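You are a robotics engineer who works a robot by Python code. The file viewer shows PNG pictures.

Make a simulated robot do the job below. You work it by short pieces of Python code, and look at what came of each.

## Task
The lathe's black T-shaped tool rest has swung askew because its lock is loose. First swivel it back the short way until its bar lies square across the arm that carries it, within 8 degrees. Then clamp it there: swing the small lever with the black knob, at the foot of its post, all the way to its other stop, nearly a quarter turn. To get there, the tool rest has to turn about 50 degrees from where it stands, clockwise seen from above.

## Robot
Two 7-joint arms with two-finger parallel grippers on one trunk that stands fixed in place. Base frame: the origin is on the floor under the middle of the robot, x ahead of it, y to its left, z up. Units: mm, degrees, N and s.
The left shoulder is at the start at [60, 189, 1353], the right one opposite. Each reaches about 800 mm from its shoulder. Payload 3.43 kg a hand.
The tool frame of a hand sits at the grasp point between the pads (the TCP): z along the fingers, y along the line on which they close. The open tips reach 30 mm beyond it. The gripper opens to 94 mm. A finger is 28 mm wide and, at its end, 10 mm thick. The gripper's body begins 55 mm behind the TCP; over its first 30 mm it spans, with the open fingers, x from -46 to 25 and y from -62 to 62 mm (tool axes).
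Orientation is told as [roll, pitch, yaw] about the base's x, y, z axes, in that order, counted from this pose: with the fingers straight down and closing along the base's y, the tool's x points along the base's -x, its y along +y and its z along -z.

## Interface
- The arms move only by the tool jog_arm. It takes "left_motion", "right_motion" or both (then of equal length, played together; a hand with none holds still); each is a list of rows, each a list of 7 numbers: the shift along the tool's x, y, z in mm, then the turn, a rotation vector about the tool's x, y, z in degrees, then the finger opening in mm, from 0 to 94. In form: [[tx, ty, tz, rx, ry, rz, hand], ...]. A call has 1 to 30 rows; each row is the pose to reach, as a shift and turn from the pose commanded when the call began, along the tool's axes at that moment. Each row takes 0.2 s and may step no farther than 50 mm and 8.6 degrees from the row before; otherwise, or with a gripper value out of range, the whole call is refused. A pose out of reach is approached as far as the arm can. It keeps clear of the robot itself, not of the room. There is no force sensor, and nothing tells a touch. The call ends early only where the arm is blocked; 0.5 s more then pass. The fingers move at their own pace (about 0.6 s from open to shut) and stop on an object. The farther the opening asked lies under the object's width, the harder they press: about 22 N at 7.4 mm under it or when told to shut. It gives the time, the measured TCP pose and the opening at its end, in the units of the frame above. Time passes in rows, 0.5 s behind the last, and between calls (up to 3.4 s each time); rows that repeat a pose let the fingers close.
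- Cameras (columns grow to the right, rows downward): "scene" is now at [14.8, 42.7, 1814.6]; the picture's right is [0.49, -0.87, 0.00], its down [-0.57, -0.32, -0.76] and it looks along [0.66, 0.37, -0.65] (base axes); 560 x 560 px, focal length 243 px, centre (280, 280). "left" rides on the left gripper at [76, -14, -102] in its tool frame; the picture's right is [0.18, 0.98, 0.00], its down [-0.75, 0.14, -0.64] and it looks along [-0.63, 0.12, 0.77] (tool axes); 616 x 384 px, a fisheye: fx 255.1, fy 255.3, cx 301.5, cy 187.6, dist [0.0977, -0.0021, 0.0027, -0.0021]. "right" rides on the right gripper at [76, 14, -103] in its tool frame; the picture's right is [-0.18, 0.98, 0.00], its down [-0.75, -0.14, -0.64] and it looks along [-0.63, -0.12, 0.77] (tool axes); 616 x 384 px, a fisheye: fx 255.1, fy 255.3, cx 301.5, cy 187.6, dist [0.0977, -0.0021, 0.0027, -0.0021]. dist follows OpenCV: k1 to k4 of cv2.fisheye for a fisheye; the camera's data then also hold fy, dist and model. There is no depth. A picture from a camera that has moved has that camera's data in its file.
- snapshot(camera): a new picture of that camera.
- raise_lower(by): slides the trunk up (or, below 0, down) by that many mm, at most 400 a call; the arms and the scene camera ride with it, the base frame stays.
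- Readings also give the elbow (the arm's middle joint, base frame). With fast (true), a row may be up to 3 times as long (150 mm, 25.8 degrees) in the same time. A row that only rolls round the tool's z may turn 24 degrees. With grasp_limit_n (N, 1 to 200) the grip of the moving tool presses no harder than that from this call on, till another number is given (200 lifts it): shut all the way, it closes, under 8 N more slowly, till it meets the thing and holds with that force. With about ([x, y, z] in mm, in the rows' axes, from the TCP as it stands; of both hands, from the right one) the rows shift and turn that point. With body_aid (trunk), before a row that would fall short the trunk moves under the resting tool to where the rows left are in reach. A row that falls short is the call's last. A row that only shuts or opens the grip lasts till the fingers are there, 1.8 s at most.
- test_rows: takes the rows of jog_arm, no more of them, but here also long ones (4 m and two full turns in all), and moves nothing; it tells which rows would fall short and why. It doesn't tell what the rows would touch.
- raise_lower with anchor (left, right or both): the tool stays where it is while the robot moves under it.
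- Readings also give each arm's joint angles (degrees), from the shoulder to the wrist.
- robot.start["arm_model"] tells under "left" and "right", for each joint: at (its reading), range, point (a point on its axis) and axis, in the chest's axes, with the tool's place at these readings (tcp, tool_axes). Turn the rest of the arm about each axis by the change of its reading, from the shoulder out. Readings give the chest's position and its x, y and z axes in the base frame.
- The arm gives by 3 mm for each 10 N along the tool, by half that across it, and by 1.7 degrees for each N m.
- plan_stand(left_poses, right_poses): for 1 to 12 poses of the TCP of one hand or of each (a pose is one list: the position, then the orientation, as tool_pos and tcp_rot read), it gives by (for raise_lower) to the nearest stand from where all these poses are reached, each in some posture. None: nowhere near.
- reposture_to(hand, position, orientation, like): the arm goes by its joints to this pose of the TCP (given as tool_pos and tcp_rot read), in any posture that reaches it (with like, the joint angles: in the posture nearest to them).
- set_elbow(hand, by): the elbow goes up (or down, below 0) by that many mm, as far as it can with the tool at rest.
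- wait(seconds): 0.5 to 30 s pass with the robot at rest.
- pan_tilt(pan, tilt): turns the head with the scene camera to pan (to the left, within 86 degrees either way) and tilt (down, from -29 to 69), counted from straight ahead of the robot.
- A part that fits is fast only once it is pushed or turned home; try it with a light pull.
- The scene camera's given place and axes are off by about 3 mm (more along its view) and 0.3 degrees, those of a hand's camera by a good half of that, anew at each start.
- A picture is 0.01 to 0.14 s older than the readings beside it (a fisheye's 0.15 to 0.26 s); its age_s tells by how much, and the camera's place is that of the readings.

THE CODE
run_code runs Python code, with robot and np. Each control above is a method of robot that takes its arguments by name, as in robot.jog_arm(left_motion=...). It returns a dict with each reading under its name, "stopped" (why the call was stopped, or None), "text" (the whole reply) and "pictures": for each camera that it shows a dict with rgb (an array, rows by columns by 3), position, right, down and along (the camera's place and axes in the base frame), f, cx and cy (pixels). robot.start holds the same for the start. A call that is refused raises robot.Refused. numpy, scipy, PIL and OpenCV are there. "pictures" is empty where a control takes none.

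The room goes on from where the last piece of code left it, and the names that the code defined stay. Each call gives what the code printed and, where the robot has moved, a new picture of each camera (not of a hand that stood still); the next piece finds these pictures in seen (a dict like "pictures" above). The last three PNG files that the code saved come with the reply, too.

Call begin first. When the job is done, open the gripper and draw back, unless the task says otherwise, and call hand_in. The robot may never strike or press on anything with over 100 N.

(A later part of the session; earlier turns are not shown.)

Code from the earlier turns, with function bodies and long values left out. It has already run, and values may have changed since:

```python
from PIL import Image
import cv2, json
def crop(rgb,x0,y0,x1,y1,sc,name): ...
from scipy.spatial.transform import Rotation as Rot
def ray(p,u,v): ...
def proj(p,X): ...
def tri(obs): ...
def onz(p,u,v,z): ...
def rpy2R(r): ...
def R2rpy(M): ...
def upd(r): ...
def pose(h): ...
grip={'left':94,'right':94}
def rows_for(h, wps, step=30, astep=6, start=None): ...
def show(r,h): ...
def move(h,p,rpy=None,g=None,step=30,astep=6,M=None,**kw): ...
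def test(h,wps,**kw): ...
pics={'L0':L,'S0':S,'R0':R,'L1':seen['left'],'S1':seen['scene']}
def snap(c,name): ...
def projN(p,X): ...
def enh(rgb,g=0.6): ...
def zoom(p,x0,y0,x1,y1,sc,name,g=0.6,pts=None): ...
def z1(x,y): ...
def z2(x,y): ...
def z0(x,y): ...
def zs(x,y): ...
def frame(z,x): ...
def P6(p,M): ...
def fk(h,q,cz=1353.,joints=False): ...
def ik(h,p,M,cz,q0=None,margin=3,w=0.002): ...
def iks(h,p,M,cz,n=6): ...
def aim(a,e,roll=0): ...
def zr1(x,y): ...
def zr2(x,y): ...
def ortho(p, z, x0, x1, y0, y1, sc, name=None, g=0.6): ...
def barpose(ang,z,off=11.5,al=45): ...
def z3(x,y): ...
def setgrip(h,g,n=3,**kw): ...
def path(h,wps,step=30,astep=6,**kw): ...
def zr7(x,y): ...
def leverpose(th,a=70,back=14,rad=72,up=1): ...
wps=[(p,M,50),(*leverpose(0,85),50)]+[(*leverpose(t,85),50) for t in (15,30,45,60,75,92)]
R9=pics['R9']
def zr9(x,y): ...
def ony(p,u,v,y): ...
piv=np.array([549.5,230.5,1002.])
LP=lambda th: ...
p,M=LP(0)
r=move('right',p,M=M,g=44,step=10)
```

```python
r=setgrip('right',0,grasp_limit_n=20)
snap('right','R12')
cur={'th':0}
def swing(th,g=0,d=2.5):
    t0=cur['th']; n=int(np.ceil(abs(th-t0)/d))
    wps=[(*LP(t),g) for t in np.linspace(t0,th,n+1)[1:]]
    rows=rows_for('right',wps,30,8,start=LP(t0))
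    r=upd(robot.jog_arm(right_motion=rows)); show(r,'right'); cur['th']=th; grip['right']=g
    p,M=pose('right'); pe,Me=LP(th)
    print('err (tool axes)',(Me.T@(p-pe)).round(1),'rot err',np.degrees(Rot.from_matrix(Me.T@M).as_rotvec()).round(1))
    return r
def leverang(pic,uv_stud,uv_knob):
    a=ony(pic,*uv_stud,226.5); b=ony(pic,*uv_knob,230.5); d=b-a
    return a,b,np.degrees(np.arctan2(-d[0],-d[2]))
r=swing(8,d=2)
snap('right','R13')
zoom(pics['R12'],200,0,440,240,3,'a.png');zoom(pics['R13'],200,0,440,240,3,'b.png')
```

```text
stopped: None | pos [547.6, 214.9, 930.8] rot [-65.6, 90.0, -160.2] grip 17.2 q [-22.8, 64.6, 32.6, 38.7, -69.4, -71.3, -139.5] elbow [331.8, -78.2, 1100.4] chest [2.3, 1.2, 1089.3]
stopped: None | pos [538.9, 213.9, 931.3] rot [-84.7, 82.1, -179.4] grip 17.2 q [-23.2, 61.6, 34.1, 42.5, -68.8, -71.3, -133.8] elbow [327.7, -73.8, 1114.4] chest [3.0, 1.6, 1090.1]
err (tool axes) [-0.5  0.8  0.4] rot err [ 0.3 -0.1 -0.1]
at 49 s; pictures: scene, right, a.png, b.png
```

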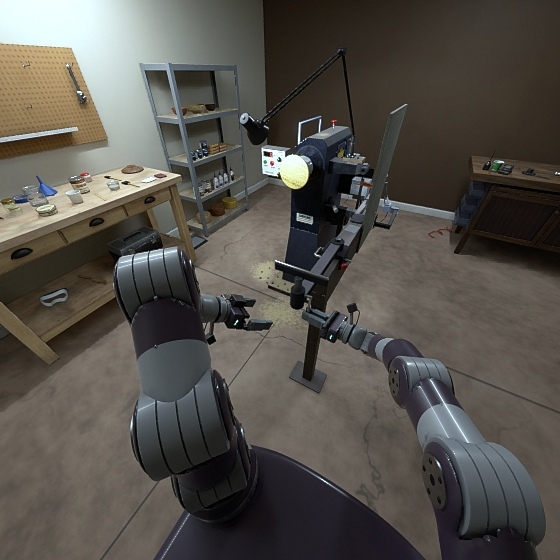

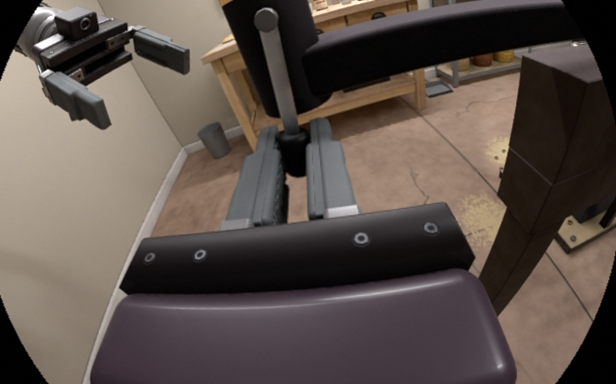

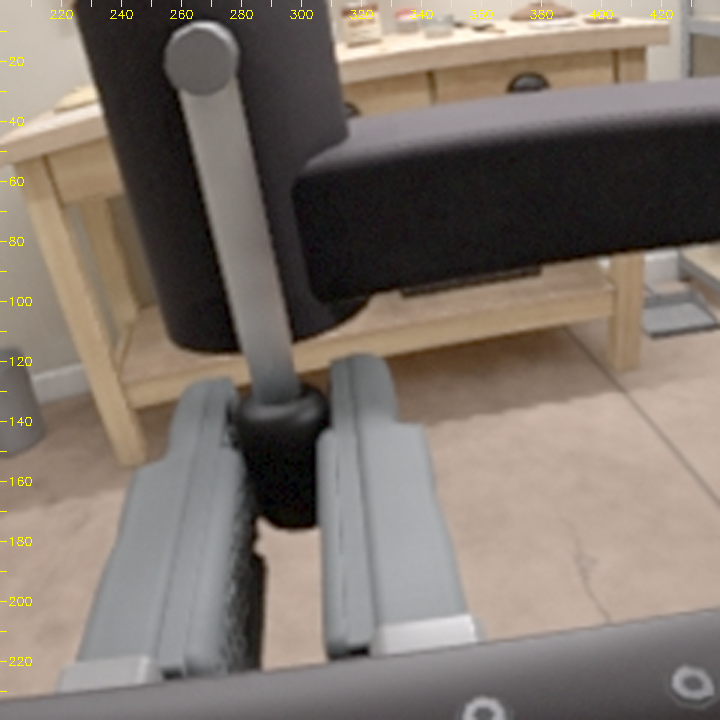

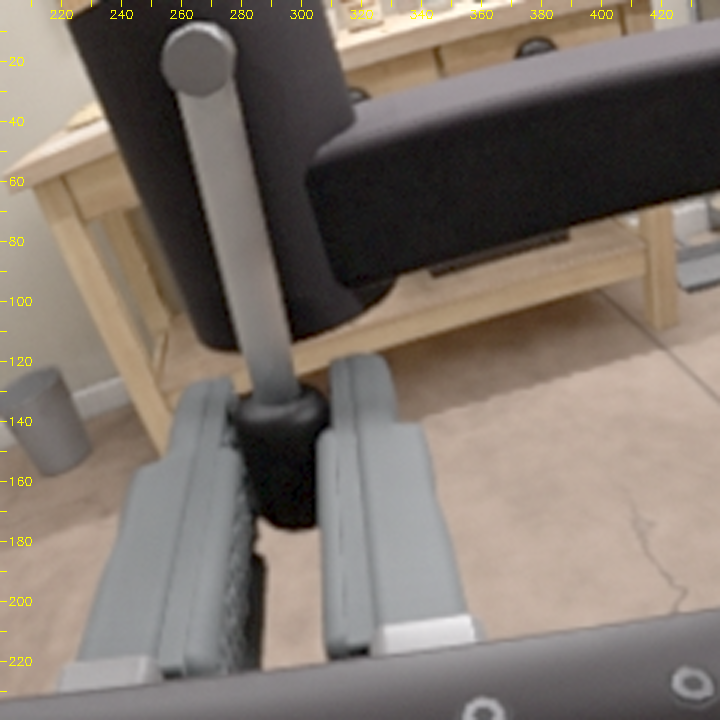

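```python
r=swing(35,d=3)
snap('right','R14')
r=swing(65,d=3)
snap('right','R15'); snap('left','L15')
zoom(pics['R15'],200,0,440,240,3,'a.png');zoom(pics['L15'],160,20,400,260,3,'b.png')
```

```text
stopped: None | pos [509.2, 214.3, 943.7] rot [-84.7, 55.1, -179.6] grip 17.3 q [-24.5, 53.0, 36.2, 54.0, -68.3, -71.0, -111.4] elbow [320.9, -71.9, 1150.7] chest [2.2, 1.3, 1088.4]
err (tool axes) [0.1 1.8 0.9] rot err [ 0.  -0.2 -0.1]
stopped: None | pos [485.6, 213.9, 972.9] rot [-84.8, 25.1, -179.8] grip 17.3 q [-25.4, 45.9, 34.8, 64.0, -69.7, -70.7, -82.2] elbow [310.8, -68.9, 1192.8] chest [2.3, 1.4, 1088.4]
err (tool axes) [0.8 0.8 0.4] rot err [-0.1 -0.2 -0.1]
at 53 s; pictures: scene, right, a.png, b.png
```

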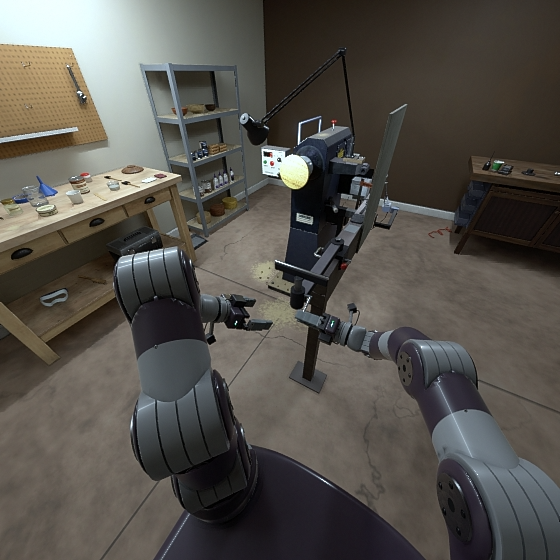

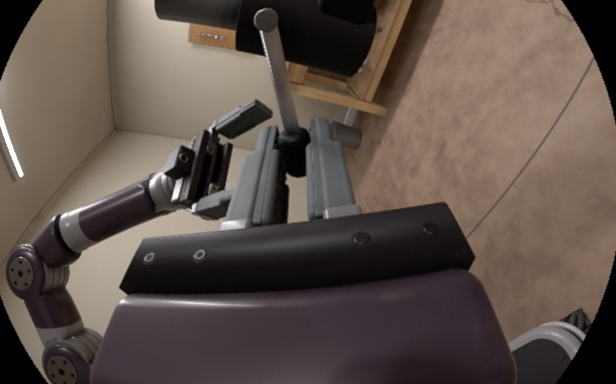

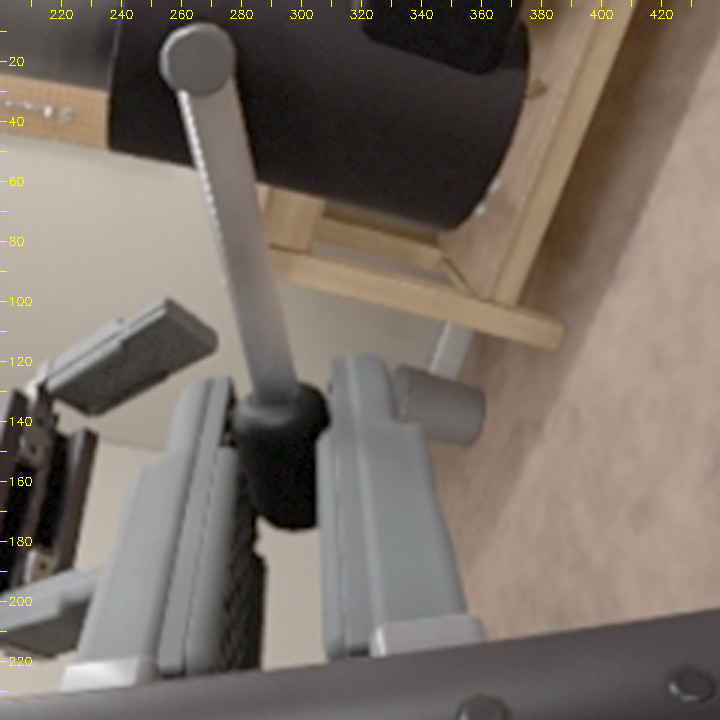

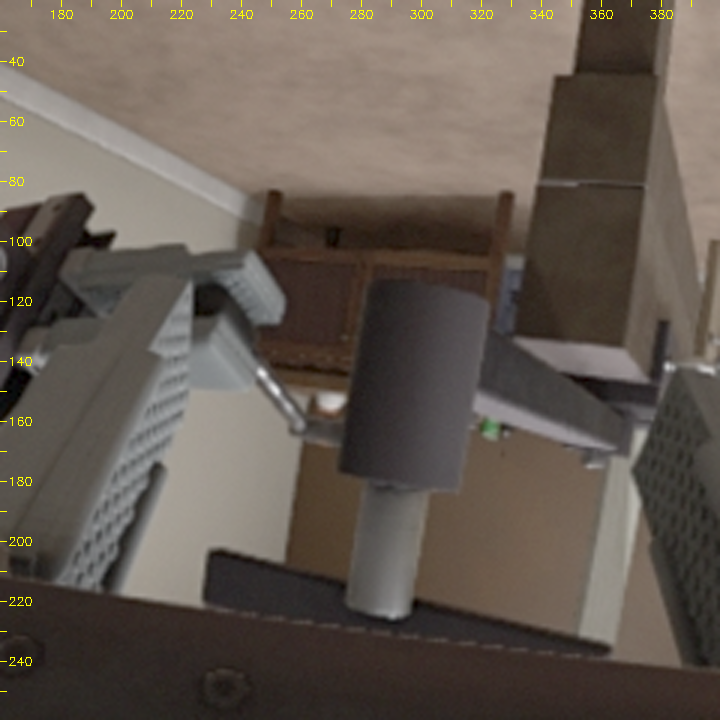

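```python
for th in (72,76,79,82,85,88,91):
    r=swing(th,d=1.5)
    p,M=pose('right'); pe,Me=LP(th); lag=(Me.T@(p-pe))[1]
    snap('right',f'Rs{th}')
    print(th,'lag',round(lag,1))
    if lag>3.2 or r['right_grip_width']>18.5 or r['stopped']: break
zoom(pics[f'Rs{th}'],200,0,440,240,3,'a.png')
```

```text
stopped: None | pos [483.1, 215.4, 980.6] rot [-85.0, 17.7, -179.9] grip 17.3 q [-25.5, 44.9, 33.8, 65.6, -70.3, -70.7, -74.5] elbow [310.2, -69.5, 1201.3] chest [2.2, 0.9, 1088.4]
err (tool axes) [1.2 1.2 1.9] rot err [ 0.  -0.1  0.3]
72 lag 1.2
stopped: None | pos [480.4, 215.6, 986.2] rot [-84.7, 13.5, -179.9] grip 17.3 q [-25.4, 43.9, 33.2, 66.8, -70.9, -70.5, -69.8] elbow [309.1, -72.1, 1203.5] chest [2.5, 1.5, 1088.3]
err (tool axes) [ 0.1 -0.1  2. ] rot err [-0.3 -0.1  0.5]
76 lag -0.1
stopped: None | pos [481.3, 214.1, 990.5] rot [-84.5, 10.3, -179.8] grip 17.3 q [-25.5, 43.4, 32.8, 67.6, -71.2, -70.5, -66.4] elbow [307.2, -75.9, 1208.5] chest [2.1, 2.1, 1090.1]
err (tool axes) [ 1.9 -0.3  0.5] rot err [-0.5 -0.3  0.7]
79 lag -0.3
stopped: None | pos [481.5, 214.2, 990.8] rot [-84.1, 9.1, 180.0] grip 17.5 q [-25.5, 43.1, 32.6, 68.0, -71.4, -70.0, -65.1] elbow [304.8, -72.8, 1212.5] chest [2.6, 1.8, 1090.0]
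err (tool axes) [2.1 3.  0.9] rot err [-0.9  0.1 -1.1]
82 lag 3.0
stopped: None | pos [481.2, 214.0, 989.7] rot [-83.9, 6.2, 179.6] grip 18.8 q [-25.5, 42.8, 32.4, 68.6, -71.6, -69.8, -62.2] elbow [304.8, -73.5, 1213.7] chest [3.9, 3.1, 1089.2]
err (tool axes) [1.9 7.7 1.1] rot err [-1.1  0.5 -1.2]
85 lag 7.7
at 58 s; pictures: scene, right, a.png
```

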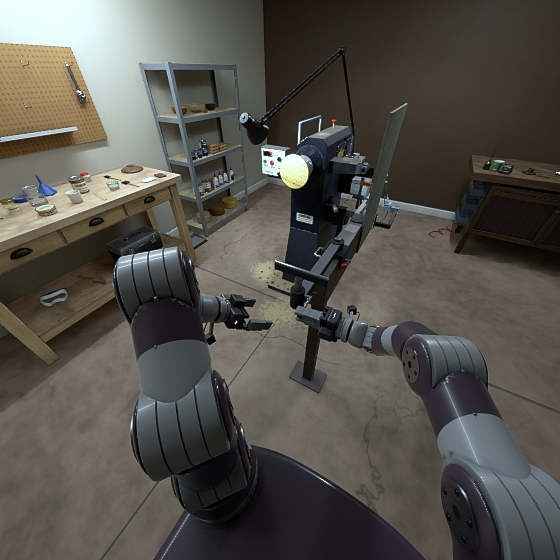

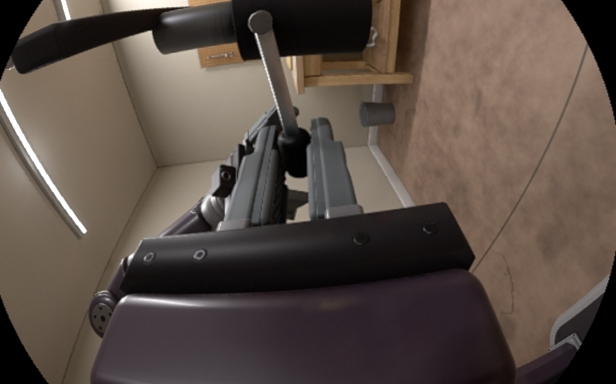

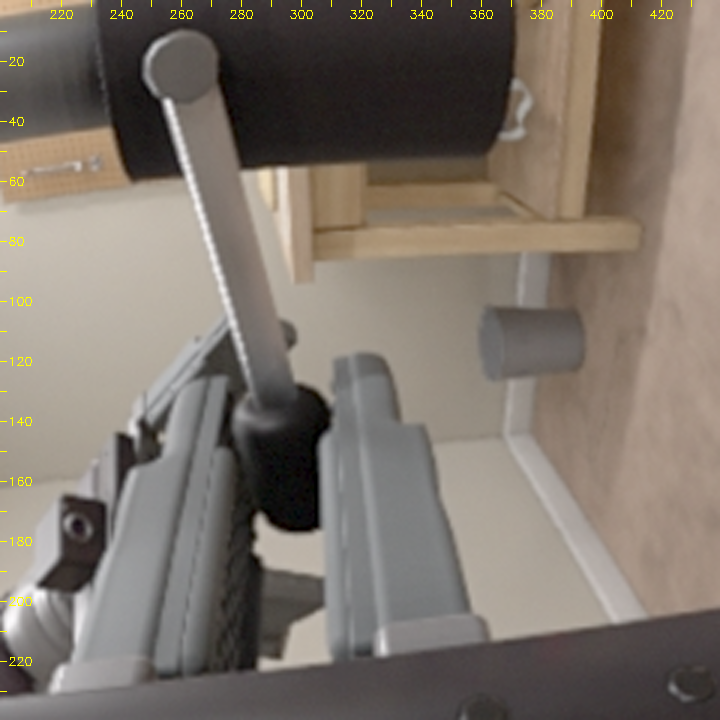

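```python
r=swing(81,d=1.5)
snap('right','Rs81')
r=setgrip('right',44,n=3)
snap('right','Ropen')
def orthoy(p,y,x0,x1,z0,z1,sc,g=0.6):
    xs=x0+(np.arange(int((x1-x0)*sc))+.5)/sc; zs=z1-(np.arange(int((z1-z0)*sc))+.5)/sc
    Z,X=np.meshgrid(zs,xs,indexing='ij'); P=np.stack([X,np.full_like(X,y),Z],-1)
    u,v=projN(p,P); im=cv2.remap(enh(p['rgb'],g),u.astype(np.float32),v.astype(np.float32),cv2.INTER_CUBIC)
    return np.ascontiguousarray(im)
ims=[]
for k in ('R12','Rs76','Rs79','Rs82','Rs85','Ropen'):
    im=orthoy(pics[k],230.5,460,580,915,1020,4)
    for th in (0,80):
        e=piv+85*np.array([-np.sin(np.radians(th)),0,-np.cos(np.radians(th))])
        cv2.line(im,(int((piv[0]-460)*4),int((1020-piv[2])*4)),(int((e[0]-460)*4),int((1020-e[2])*4)),(0,255,0),1)
    cv2.putText(im,k,(5,20),0,0.6,(255,255,0),1); ims.append(im)
Image.fromarray(np.vstack([np.hstack(ims[:3]),np.hstack(ims[3:])])).save('a.png')
```

```text
stopped: None | pos [480.8, 214.0, 989.4] rot [-84.3, 9.3, 180.0] grip 17.9 q [-25.6, 43.0, 32.8, 68.0, -71.3, -70.0, -65.3] elbow [303.9, -71.9, 1211.7] chest [3.7, 1.9, 1088.8]
err (tool axes) [1.2 3.1 0.7] rot err [-0.7  0.  -0.3]
stopped: None | pos [477.6, 215.9, 994.9] rot [-85.0, 9.1, 179.9] grip 43.8 q [-25.5, 43.1, 32.7, 67.8, -71.0, -70.6, -65.1] elbow [303.9, -71.9, 1211.7] chest [2.2, 1.8, 1089.5]
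at 60 s; pictures: scene, right, a.png
```

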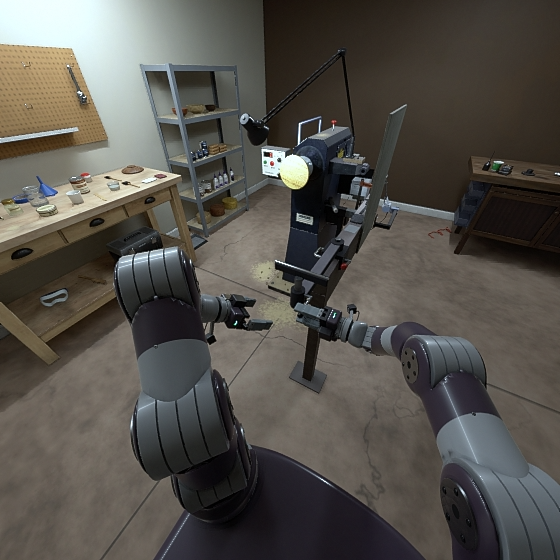

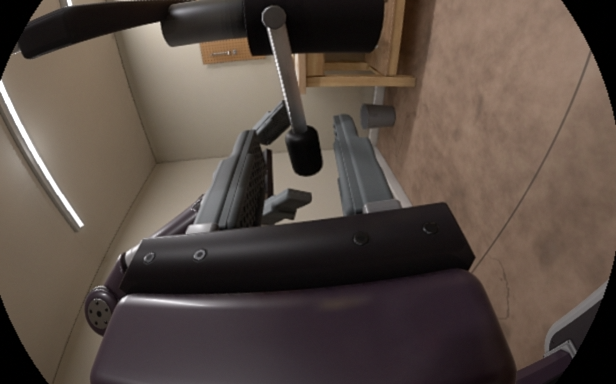

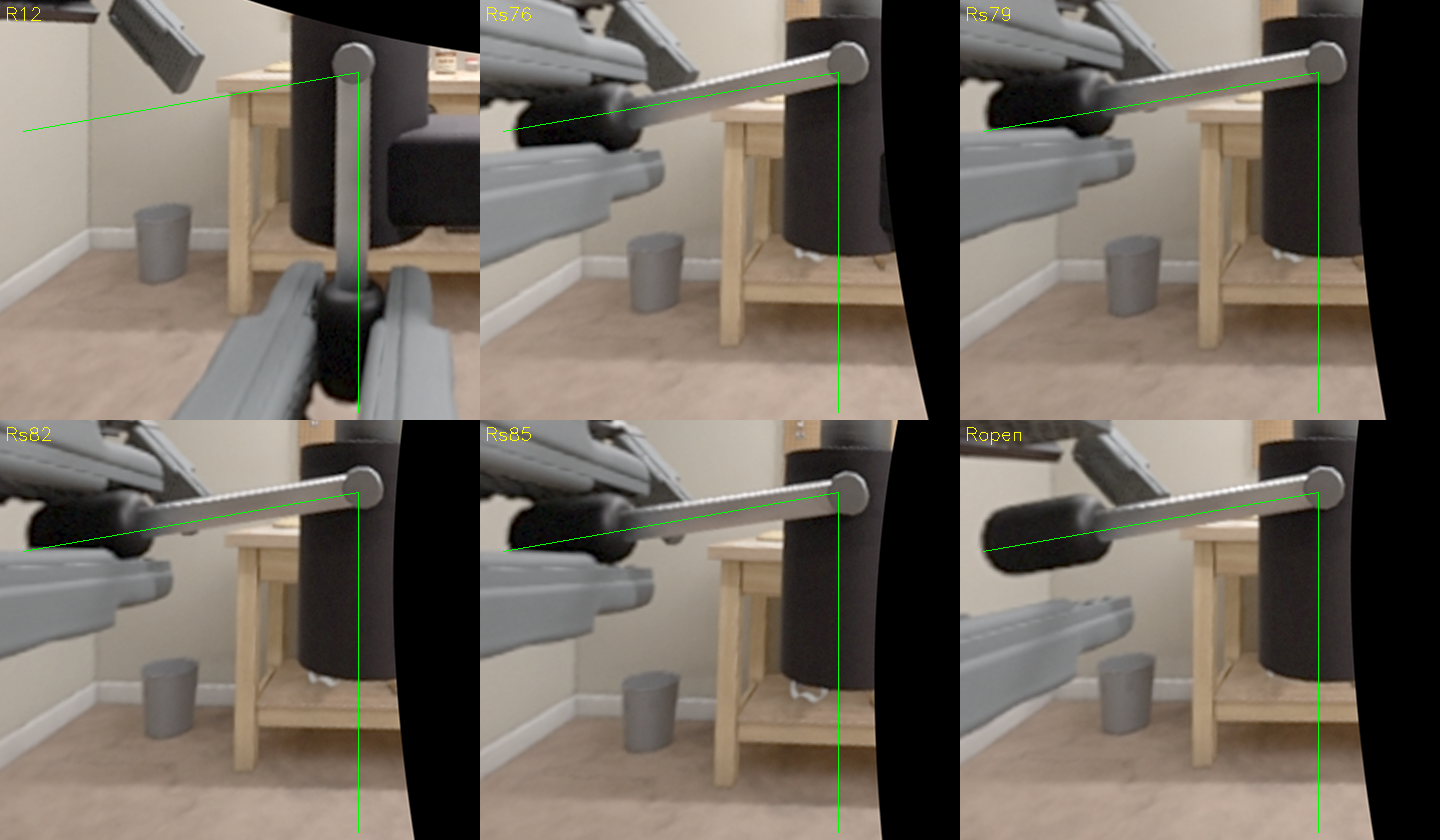

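```python
p,M=pose('right')
r=path('right',[(p-M[:,2]*90,M,44),(p-M[:,2]*200+[-20,0,0],M,94)],step=20)
test('left',[([340,390,1000],rpy2R([0,0,-20]),94)],step=30,astep=5)
r=move('left',[340,390,1000],[0,0,-20],astep=5)
r=upd(robot.raise_lower(by=265)); show(r,'left'); show(r,'right')
```

```text
stopped: None | pos [456.1, 16.0, 1010.6] rot [-84.8, 9.1, 179.8] grip 93.8 q [0.1, 28.3, 40.5, 83.9, -91.5, -85.1, -71.7] elbow [297.5, -191.6, 1252.9] chest [1.3, 1.4, 1089.8]
every row is in reach
stopped: None | pos [339.0, 390.4, 1001.0] rot [0.0, 0.1, -19.8] grip 94.0 q [35.8, 6.7, 21.5, 106.2, -0.1, 45.6, -55.7] elbow [158.6, 259.8, 1370.9] chest [1.5, 1.3, 1089.8]
stopped: None | pos [339.0, 390.7, 1263.5] rot [0.1, 0.0, -20.0] grip 94.0 q [35.9, 7.0, 20.8, 106.3, 0.0, 45.8, -55.9] elbow [160.6, 262.4, 1633.7] chest [2.8, 1.0, 1351.9]
stopped: None | pos [455.3, 15.2, 1276.1] rot [-84.8, 9.1, 179.9] grip 93.8 q [0.1, 28.7, 38.8, 85.3, -91.5, -85.1, -72.0] elbow [295.5, -189.6, 1515.2] chest [2.8, 1.0, 1351.9]
at 69 s; pictures: scene, right, left
```

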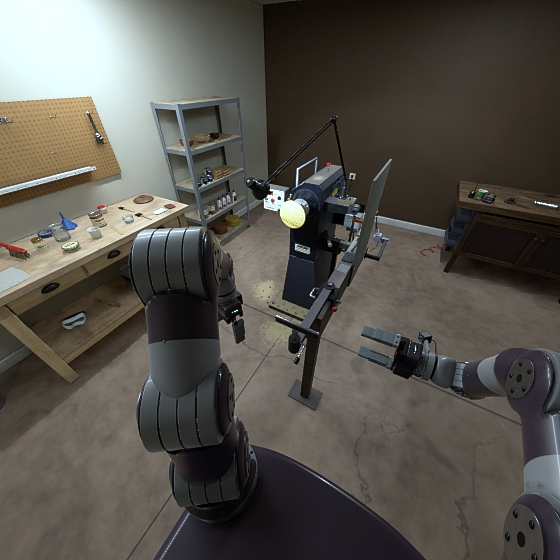

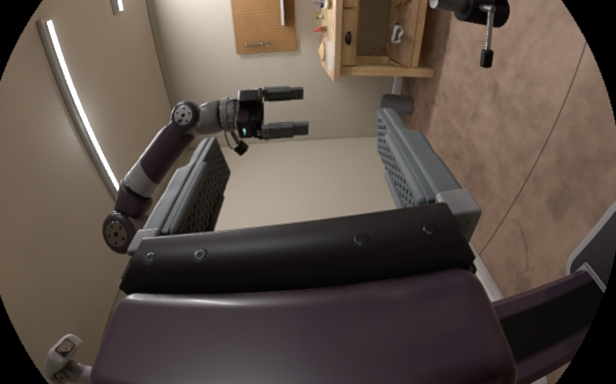

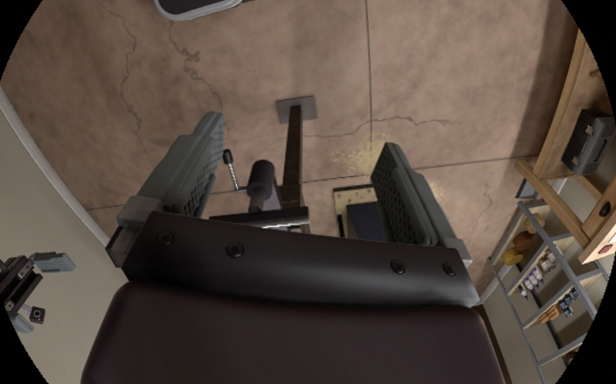

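```python
r=move('left',[520,290,1215],[0,0,-10],step=25)
snap('left','Lf'); snap('right','Rf')
ortho(pics['Lf'],1087,460,700,160,400,4,'a.png')
im=orthoy(pics['Rf'],230.5,450,590,915,1040,5)
e=piv+85*np.array([-np.sin(np.radians(80)),0,-np.cos(np.radians(80))])
cv2.line(im,(int((piv[0]-450)*5),int((1040-piv[2])*5)),(int((e[0]-450)*5),int((1040-e[2])*5)),(0,255,0),1)
Image.fromarray(im).save('b.png')
r=move('left',[340,370,1280],[0,0,-10],step=25)
```

```text
stopped: None | pos [520.4, 289.6, 1217.5] rot [0.1, -0.1, -10.2] grip 94.0 q [12.4, 33.8, 15.5, 78.2, 0.0, 52.2, -22.4] elbow [287.6, 238.8, 1560.6] chest [3.8, 0.4, 1351.0]
stopped: None | pos [339.8, 370.5, 1279.0] rot [0.0, -0.1, -10.2] grip 94.0 q [33.1, 3.4, 20.9, 107.9, 0.1, 47.7, -43.2] elbow [149.2, 248.1, 1640.7] chest [1.6, 1.0, 1351.9]
at 74 s; pictures: scene, left, a.png, b.png
```

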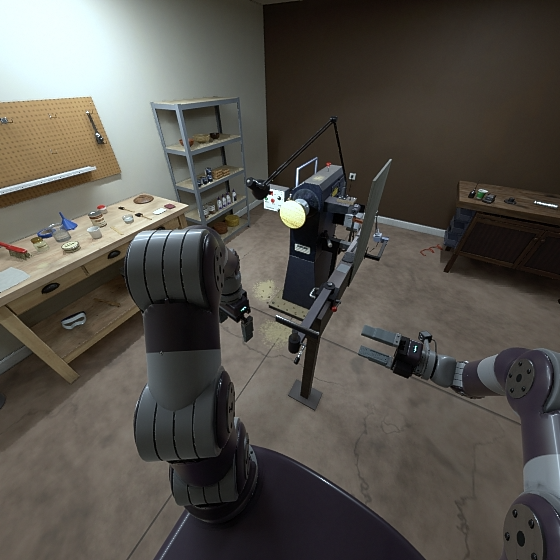

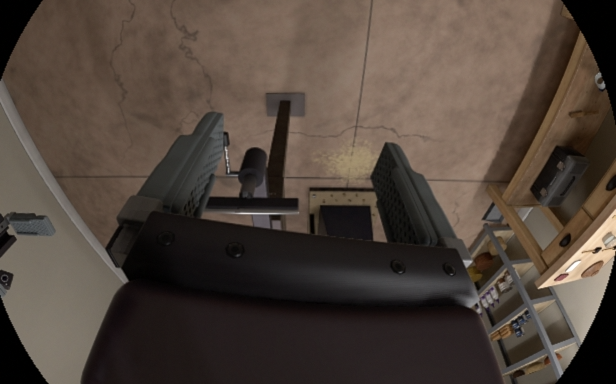

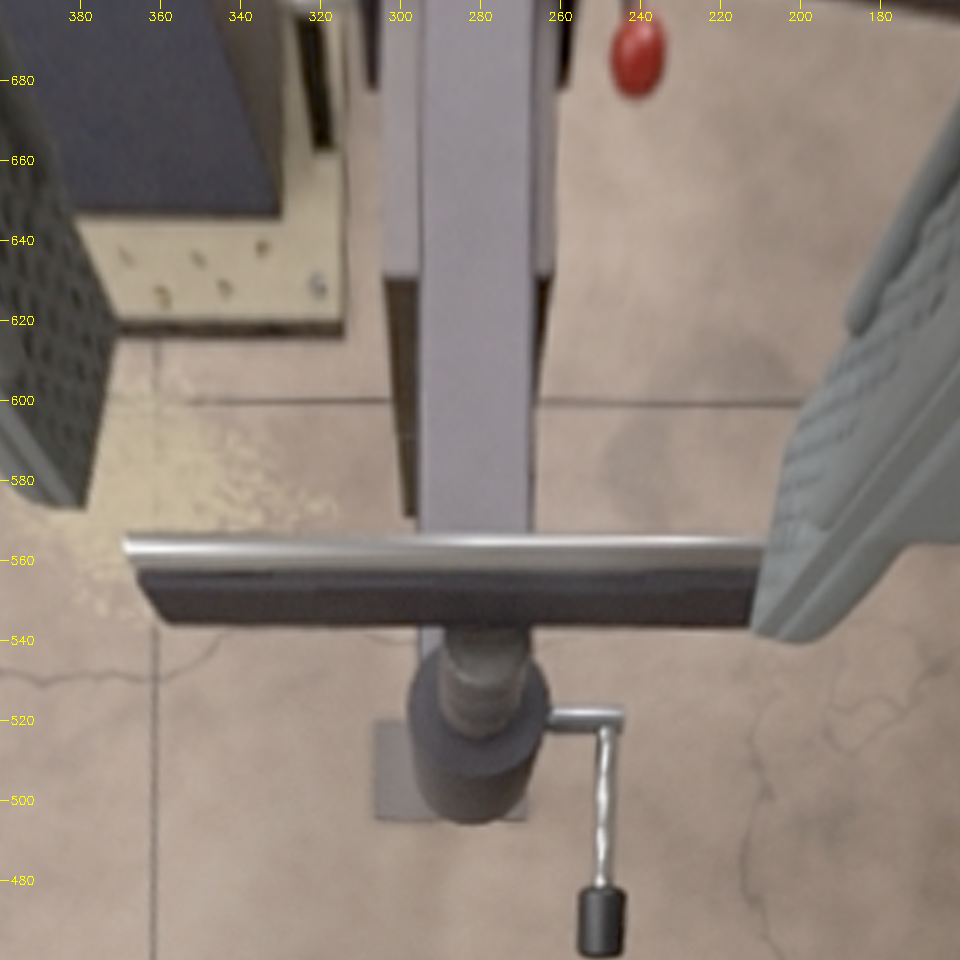

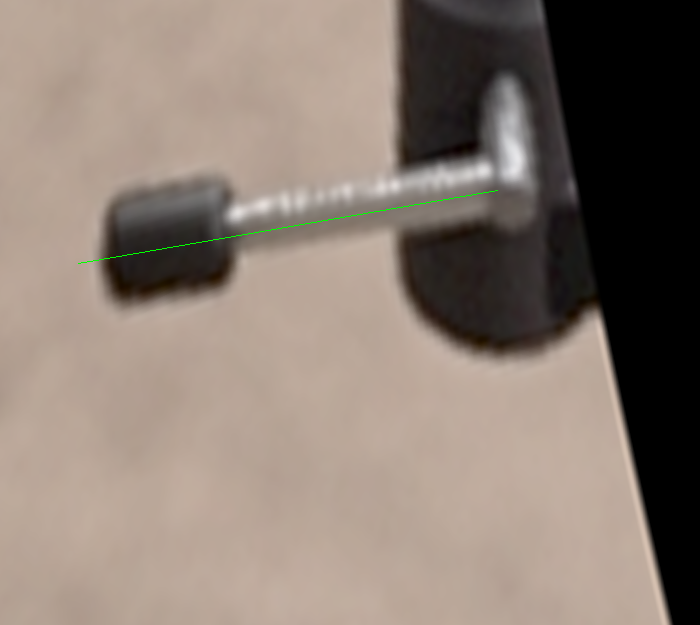

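Request:
hand_in()

```text
Handed in.
```

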